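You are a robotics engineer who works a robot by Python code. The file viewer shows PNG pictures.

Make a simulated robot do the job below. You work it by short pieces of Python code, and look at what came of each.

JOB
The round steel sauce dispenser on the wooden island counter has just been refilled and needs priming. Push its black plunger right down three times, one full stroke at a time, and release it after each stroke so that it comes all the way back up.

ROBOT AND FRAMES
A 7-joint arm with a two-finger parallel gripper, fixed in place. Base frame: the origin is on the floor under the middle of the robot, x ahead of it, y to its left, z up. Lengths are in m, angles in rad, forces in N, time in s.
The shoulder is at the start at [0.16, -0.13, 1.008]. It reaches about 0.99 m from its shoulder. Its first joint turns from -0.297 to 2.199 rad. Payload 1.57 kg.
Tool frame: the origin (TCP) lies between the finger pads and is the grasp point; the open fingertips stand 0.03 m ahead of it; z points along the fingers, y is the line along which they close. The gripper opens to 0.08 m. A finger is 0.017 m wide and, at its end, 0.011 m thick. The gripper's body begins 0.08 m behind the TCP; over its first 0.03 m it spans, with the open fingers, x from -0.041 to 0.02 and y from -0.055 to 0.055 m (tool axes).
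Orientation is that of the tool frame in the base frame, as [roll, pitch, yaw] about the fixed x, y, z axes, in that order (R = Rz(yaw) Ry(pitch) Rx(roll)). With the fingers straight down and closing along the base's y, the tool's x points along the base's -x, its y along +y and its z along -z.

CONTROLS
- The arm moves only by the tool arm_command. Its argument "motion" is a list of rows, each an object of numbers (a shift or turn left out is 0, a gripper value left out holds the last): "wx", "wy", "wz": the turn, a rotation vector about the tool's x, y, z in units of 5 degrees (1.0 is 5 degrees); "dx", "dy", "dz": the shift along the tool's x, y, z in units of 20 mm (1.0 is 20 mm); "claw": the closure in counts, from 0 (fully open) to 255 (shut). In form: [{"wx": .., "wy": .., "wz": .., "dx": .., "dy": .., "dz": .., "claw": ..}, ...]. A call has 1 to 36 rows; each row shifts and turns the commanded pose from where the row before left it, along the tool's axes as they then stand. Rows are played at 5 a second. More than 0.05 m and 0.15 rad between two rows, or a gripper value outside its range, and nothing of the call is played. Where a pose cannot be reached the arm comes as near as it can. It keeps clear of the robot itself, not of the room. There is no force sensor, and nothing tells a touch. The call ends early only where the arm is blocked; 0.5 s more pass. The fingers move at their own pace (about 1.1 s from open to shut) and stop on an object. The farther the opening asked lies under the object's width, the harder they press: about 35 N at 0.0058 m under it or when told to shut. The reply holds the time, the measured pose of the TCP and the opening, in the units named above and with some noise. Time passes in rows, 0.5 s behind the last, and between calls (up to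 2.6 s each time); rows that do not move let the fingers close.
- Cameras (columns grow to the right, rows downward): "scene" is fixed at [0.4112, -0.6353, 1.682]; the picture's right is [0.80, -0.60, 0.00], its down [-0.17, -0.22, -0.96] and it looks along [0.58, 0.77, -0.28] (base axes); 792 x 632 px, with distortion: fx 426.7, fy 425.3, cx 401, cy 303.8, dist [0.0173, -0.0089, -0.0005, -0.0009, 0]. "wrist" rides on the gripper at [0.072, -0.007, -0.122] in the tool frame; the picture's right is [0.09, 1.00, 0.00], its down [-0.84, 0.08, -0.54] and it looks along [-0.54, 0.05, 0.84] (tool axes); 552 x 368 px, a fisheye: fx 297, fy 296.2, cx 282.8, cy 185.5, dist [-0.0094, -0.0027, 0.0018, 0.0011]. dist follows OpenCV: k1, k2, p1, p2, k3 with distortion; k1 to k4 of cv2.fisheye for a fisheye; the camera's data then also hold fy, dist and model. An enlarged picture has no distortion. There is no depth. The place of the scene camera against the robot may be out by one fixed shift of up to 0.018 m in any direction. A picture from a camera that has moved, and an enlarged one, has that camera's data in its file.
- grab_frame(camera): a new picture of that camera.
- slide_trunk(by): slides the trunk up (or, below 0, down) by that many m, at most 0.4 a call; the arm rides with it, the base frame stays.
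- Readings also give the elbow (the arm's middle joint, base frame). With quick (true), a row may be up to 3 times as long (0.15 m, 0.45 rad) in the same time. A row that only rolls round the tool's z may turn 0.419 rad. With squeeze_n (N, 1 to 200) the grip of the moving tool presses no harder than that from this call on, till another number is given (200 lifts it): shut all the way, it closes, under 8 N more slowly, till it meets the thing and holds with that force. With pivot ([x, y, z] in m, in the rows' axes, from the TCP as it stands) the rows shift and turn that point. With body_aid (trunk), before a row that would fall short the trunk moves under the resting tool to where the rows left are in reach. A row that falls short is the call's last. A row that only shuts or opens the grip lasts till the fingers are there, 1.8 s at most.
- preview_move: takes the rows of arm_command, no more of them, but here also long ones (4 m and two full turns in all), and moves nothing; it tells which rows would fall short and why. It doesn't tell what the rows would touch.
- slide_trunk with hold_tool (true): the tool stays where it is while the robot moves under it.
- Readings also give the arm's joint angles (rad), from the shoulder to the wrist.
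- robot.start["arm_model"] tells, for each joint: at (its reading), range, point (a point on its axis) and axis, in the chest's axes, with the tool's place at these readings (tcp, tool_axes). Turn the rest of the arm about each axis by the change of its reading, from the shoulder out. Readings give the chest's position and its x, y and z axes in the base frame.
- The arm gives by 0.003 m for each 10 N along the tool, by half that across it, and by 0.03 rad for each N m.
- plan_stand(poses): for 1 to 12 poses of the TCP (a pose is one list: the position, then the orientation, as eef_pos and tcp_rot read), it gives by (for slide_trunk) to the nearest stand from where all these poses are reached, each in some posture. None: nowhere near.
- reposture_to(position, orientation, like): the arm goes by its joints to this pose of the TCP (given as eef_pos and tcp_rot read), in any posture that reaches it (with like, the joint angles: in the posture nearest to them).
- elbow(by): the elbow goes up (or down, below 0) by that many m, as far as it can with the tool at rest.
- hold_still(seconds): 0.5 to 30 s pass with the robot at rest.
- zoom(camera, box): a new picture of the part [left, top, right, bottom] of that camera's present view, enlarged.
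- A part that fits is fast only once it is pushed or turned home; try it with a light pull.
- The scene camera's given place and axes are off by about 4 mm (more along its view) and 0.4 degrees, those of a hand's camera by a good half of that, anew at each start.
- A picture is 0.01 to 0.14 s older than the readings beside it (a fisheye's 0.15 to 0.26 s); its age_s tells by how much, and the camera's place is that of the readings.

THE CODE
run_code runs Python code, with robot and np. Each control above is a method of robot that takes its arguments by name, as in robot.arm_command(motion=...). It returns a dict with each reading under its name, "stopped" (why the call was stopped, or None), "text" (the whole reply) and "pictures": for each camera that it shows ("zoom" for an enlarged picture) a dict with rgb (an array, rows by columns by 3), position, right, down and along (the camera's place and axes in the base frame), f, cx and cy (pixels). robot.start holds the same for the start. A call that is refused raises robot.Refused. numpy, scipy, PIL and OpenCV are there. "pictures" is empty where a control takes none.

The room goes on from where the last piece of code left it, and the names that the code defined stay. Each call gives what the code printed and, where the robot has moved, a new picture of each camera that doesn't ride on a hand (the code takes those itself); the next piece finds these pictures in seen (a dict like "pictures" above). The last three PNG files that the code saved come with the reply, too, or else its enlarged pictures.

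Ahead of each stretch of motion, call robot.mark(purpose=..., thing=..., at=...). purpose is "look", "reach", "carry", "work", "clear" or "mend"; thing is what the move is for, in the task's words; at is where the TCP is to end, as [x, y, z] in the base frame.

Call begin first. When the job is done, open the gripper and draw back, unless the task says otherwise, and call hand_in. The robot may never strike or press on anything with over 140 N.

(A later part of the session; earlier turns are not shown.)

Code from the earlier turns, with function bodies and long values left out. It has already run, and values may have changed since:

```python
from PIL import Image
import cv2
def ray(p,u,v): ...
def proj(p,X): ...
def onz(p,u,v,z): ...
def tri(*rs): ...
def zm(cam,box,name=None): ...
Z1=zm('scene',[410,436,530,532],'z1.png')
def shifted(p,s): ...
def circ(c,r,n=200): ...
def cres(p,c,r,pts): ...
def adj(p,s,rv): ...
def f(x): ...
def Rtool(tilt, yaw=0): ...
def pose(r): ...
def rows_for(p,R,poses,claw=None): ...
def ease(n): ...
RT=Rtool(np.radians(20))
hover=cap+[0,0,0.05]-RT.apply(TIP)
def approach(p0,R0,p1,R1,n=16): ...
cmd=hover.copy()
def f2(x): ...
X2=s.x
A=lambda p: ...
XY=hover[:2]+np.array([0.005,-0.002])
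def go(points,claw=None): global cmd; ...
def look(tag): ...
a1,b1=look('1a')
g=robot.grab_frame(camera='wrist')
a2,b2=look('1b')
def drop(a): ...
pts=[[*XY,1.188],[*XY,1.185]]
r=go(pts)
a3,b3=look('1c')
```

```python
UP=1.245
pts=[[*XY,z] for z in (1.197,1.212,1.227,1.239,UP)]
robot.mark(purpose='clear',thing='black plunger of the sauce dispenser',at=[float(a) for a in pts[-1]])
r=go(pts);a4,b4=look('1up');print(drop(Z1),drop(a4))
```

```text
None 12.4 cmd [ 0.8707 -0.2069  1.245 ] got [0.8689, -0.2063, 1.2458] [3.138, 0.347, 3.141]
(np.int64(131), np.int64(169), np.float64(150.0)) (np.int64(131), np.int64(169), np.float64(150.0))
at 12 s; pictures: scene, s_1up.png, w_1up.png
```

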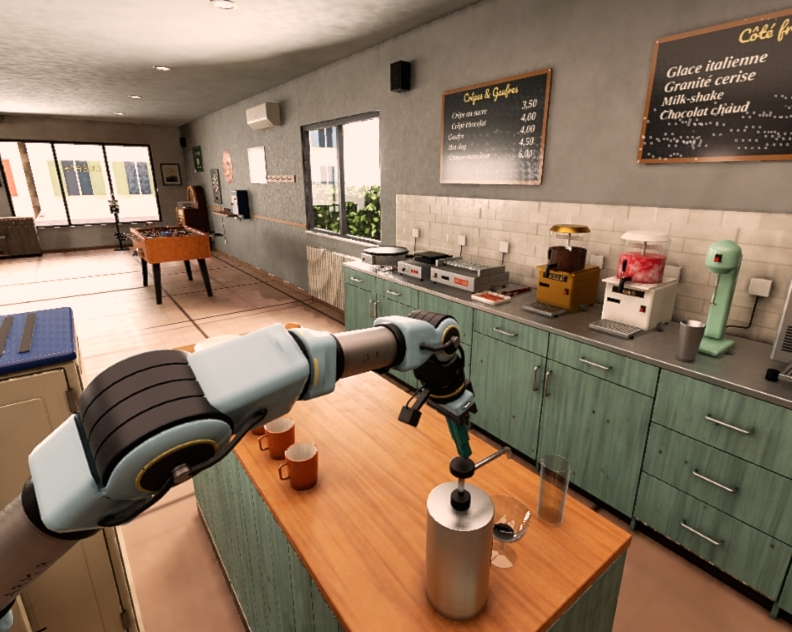

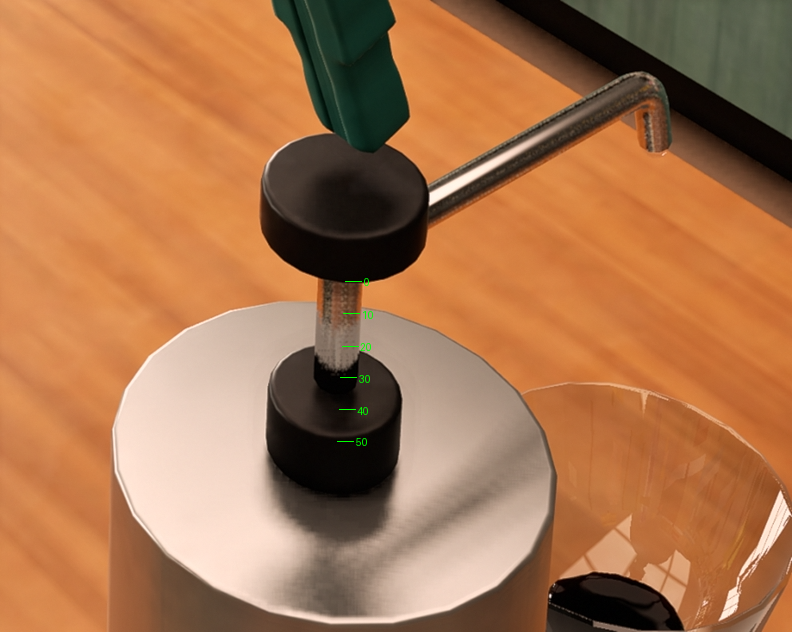

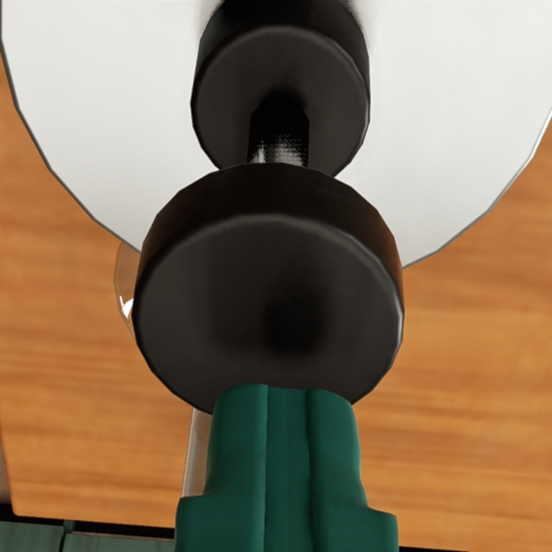

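```python
DOWN=[[*XY,z] for z in (1.238,1.227,1.216,1.206,1.198,1.194)]
RISE=[[*XY,z] for z in (1.203,1.217,1.231,1.241,UP)]
robot.mark(purpose='work',thing='black plunger of the sauce dispenser',at=[float(a) for a in DOWN[-1]])
r=go(DOWN);a5,b5=look('2dn');d=drop(a5);print('down',d)
if d[2]>=221.5:
    robot.mark(purpose='clear',thing='black plunger of the sauce dispenser',at=[float(a) for a in RISE[-1]])
    r=go(RISE);a6,b6=look('2up');print('up',drop(a6))
    zm('scene',[410,440,610,600],'glass.png')
    Image.open('s_2dn.png').save('o1.png');Image.open('s_2up.png').save('o2.png');Image.open('glass.png').save('o3.png')
```

```text
None 13.7 cmd [ 0.8707 -0.2069  1.194 ] got [0.8679, -0.2073, 1.2105] [-3.139, 0.367, 3.142]
down (np.int64(203), np.int64(242), np.float64(222.5))
None 15.6 cmd [ 0.8707 -0.2069  1.245 ] got [0.8697, -0.2067, 1.2465] [-3.141, 0.348, -3.141]
up (np.int64(130), np.int64(169), np.float64(149.5))
at 16 s; pictures: scene, o1.png, o2.png, o3.png
```

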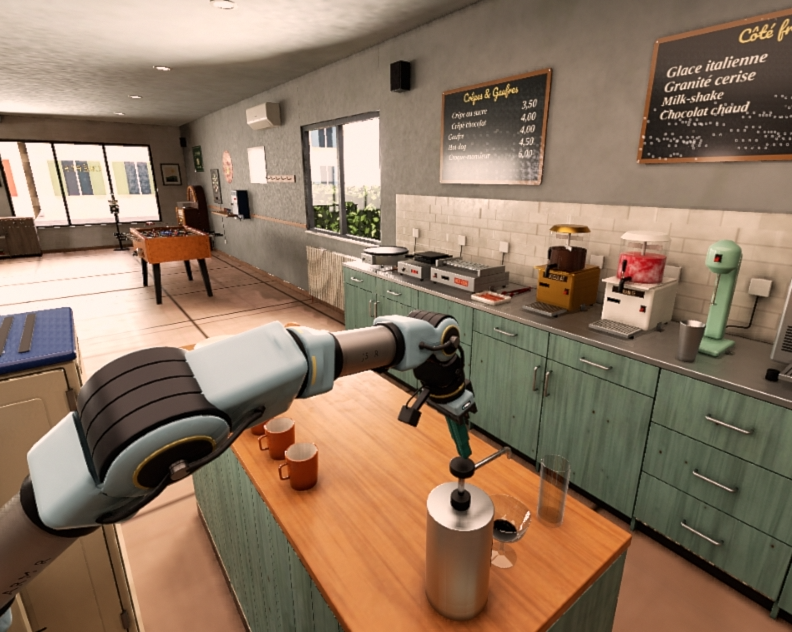

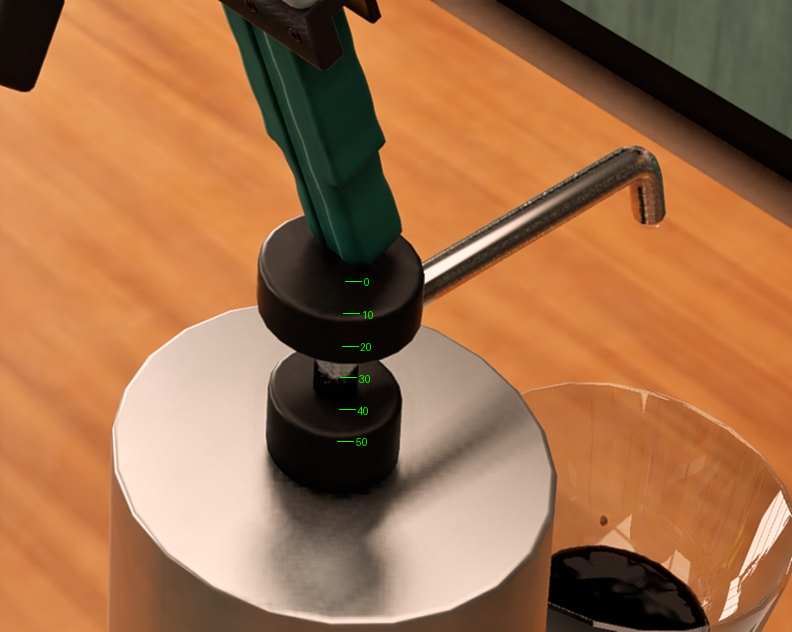

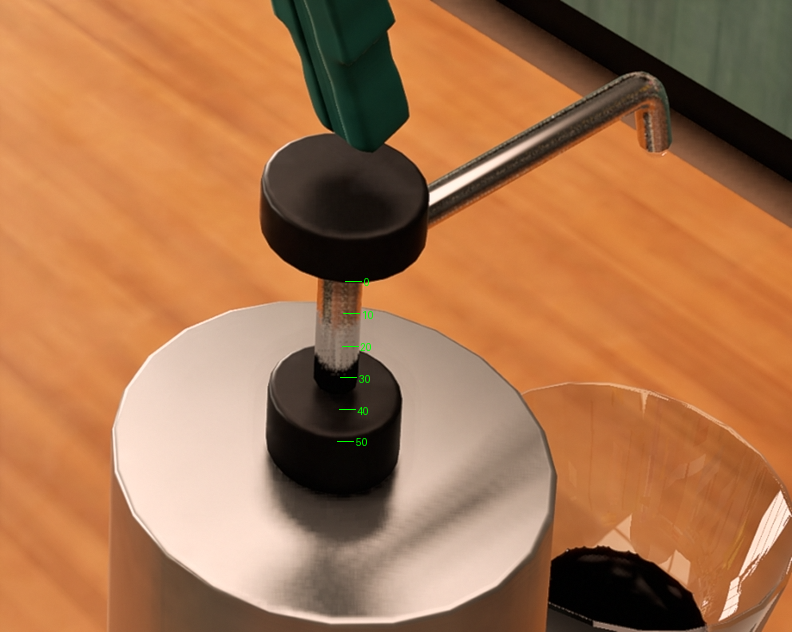

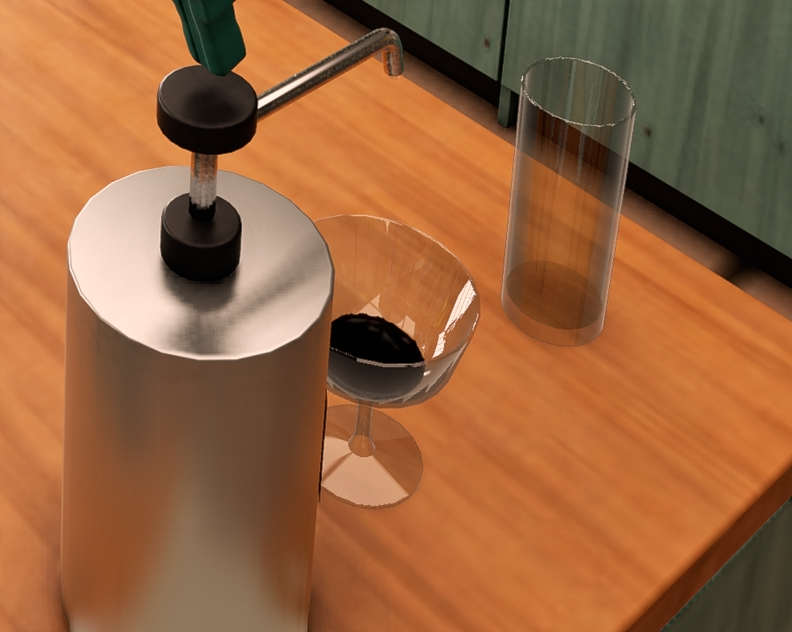

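```python
robot.mark(purpose='work',thing='black plunger of the sauce dispenser',at=[float(a) for a in DOWN[-1]])
r=go(DOWN);a7,b7=look('3dn');d=drop(a7);print('down',d)
if d[2]>=221.5:
    x,y=XY
    OUT=[[x,y,1.203],[x,y,1.217],[x,y,1.233],[x,y,1.252],[x-0.006,y,1.274],[x-0.022,y,1.297],[x-0.047,y,1.316],[x-0.077,y,1.329],[x-0.105,y,1.336],[x-0.125,y,1.339],[x-0.135,y,1.34]]
    cl=[255]*4+[0]*7
    pv=robot.preview_move(motion=rows_for(cmd,RT,[(np.array(q),RT) for q in OUT],claw=cl))['text'];print(pv)
    robot.mark(purpose='clear',thing='black plunger of the sauce dispenser',at=[float(a) for a in OUT[-1]])
    r=go(OUT,claw=cl);print(r['text']);a8,b8=look('3up');print('up',drop(a8))
    zm('scene',[390,420,610,632],'end.png')
    Image.open('s_3dn.png').save('o1.png');Image.open('s_3up.png').save('o2.png');Image.open('end.png').save('o3.png')
```

```text
None 17.1 cmd [ 0.8707 -0.2069  1.194 ] got [0.8685, -0.205, 1.2107] [3.142, 0.362, 3.141]
down (np.int64(203), np.int64(242), np.float64(222.5))
every row is in reach
None 19.8 cmd [ 0.7357 -0.2069  1.34  ] got [0.733, -0.2079, 1.342] [3.14, 0.35, -3.141]
time: 19.8
eef_pos: [0.733, -0.2079, 1.342]
tcp_rot: [3.14, 0.35, -3.141]
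width: 0.0801
joint angles: [0.834, 0.379, 0.929, 1.504, -0.344, 1.063, 0.122]
elbow: [0.2981, -0.2341, 1.5726]
joints allow a turn about the tool's z of: [3.142, -3.665]
trunk travel left (down, up): [-0.783, 0.007]
chest position: [0.1607, 0.0008, 1.2081]
chest axes: [[1.0, 0.0, -0.0005], [0.0, 1.0, 0.0], [0.0005, 0.0, 1.0]]
up (np.int64(131), np.int64(169), np.float64(150.0))
at 20 s; pictures: scene, o1.png, o2.png, o3.png
```

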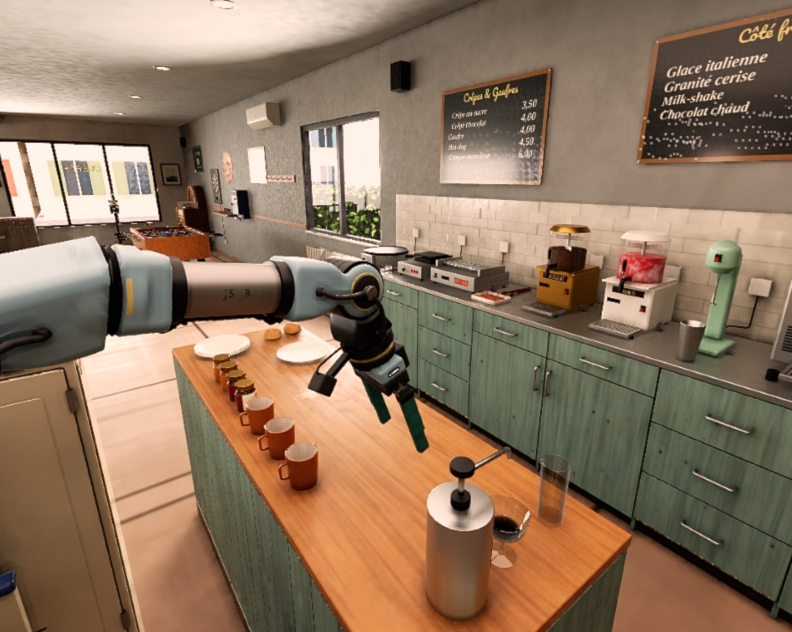

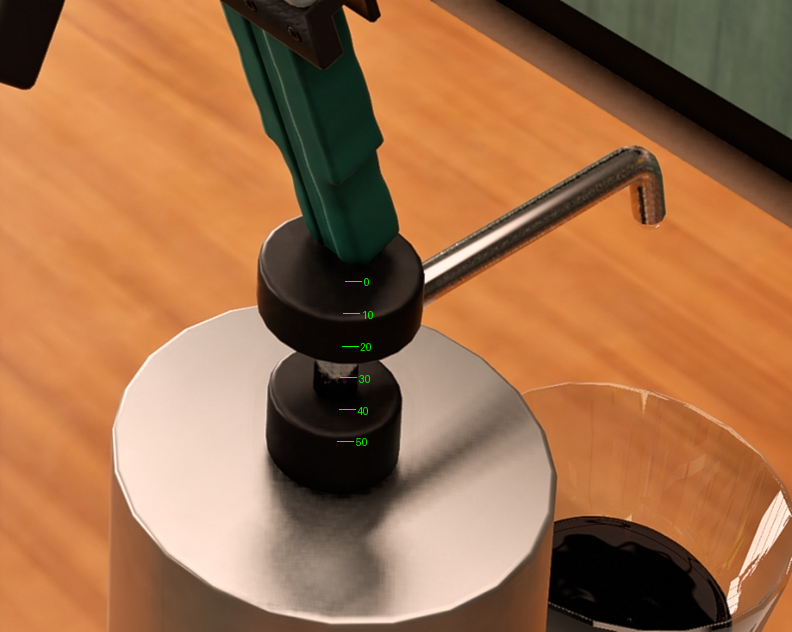

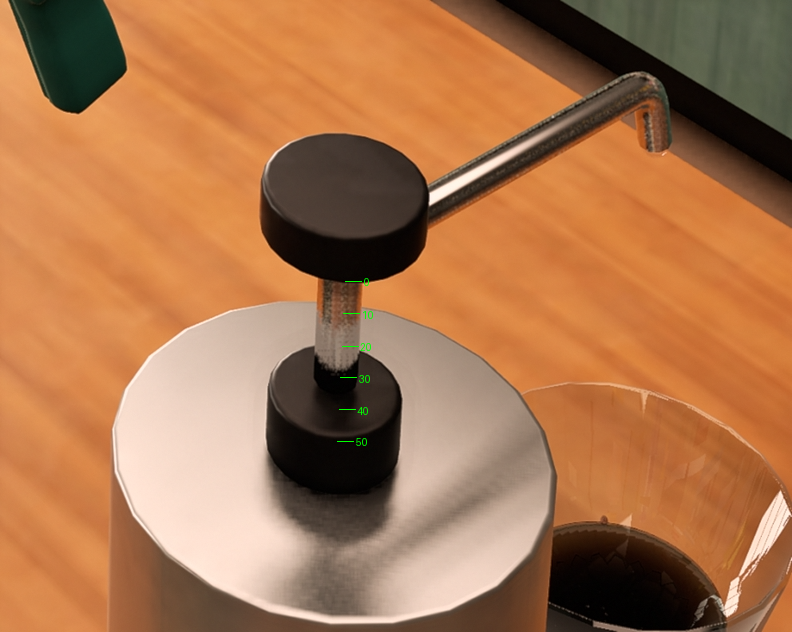

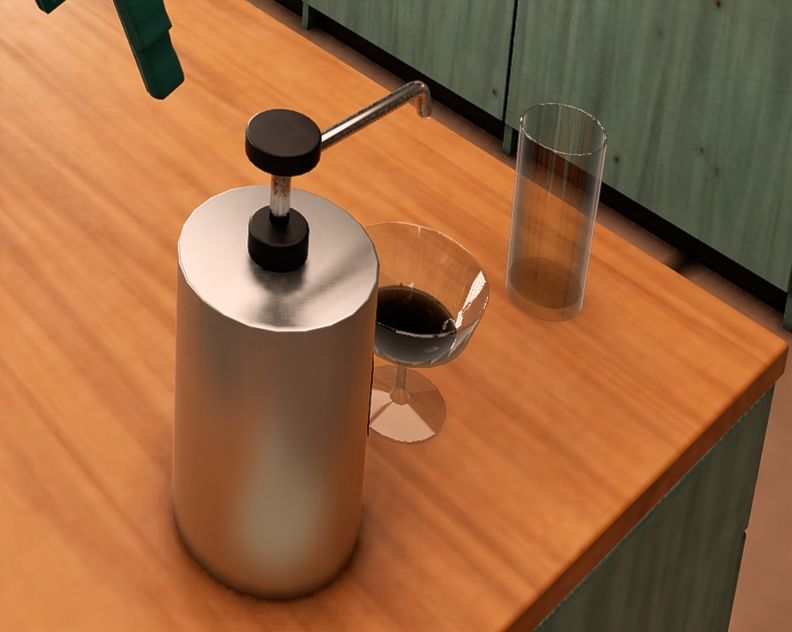

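Request:
hand_in()

```text
Handed in.
```

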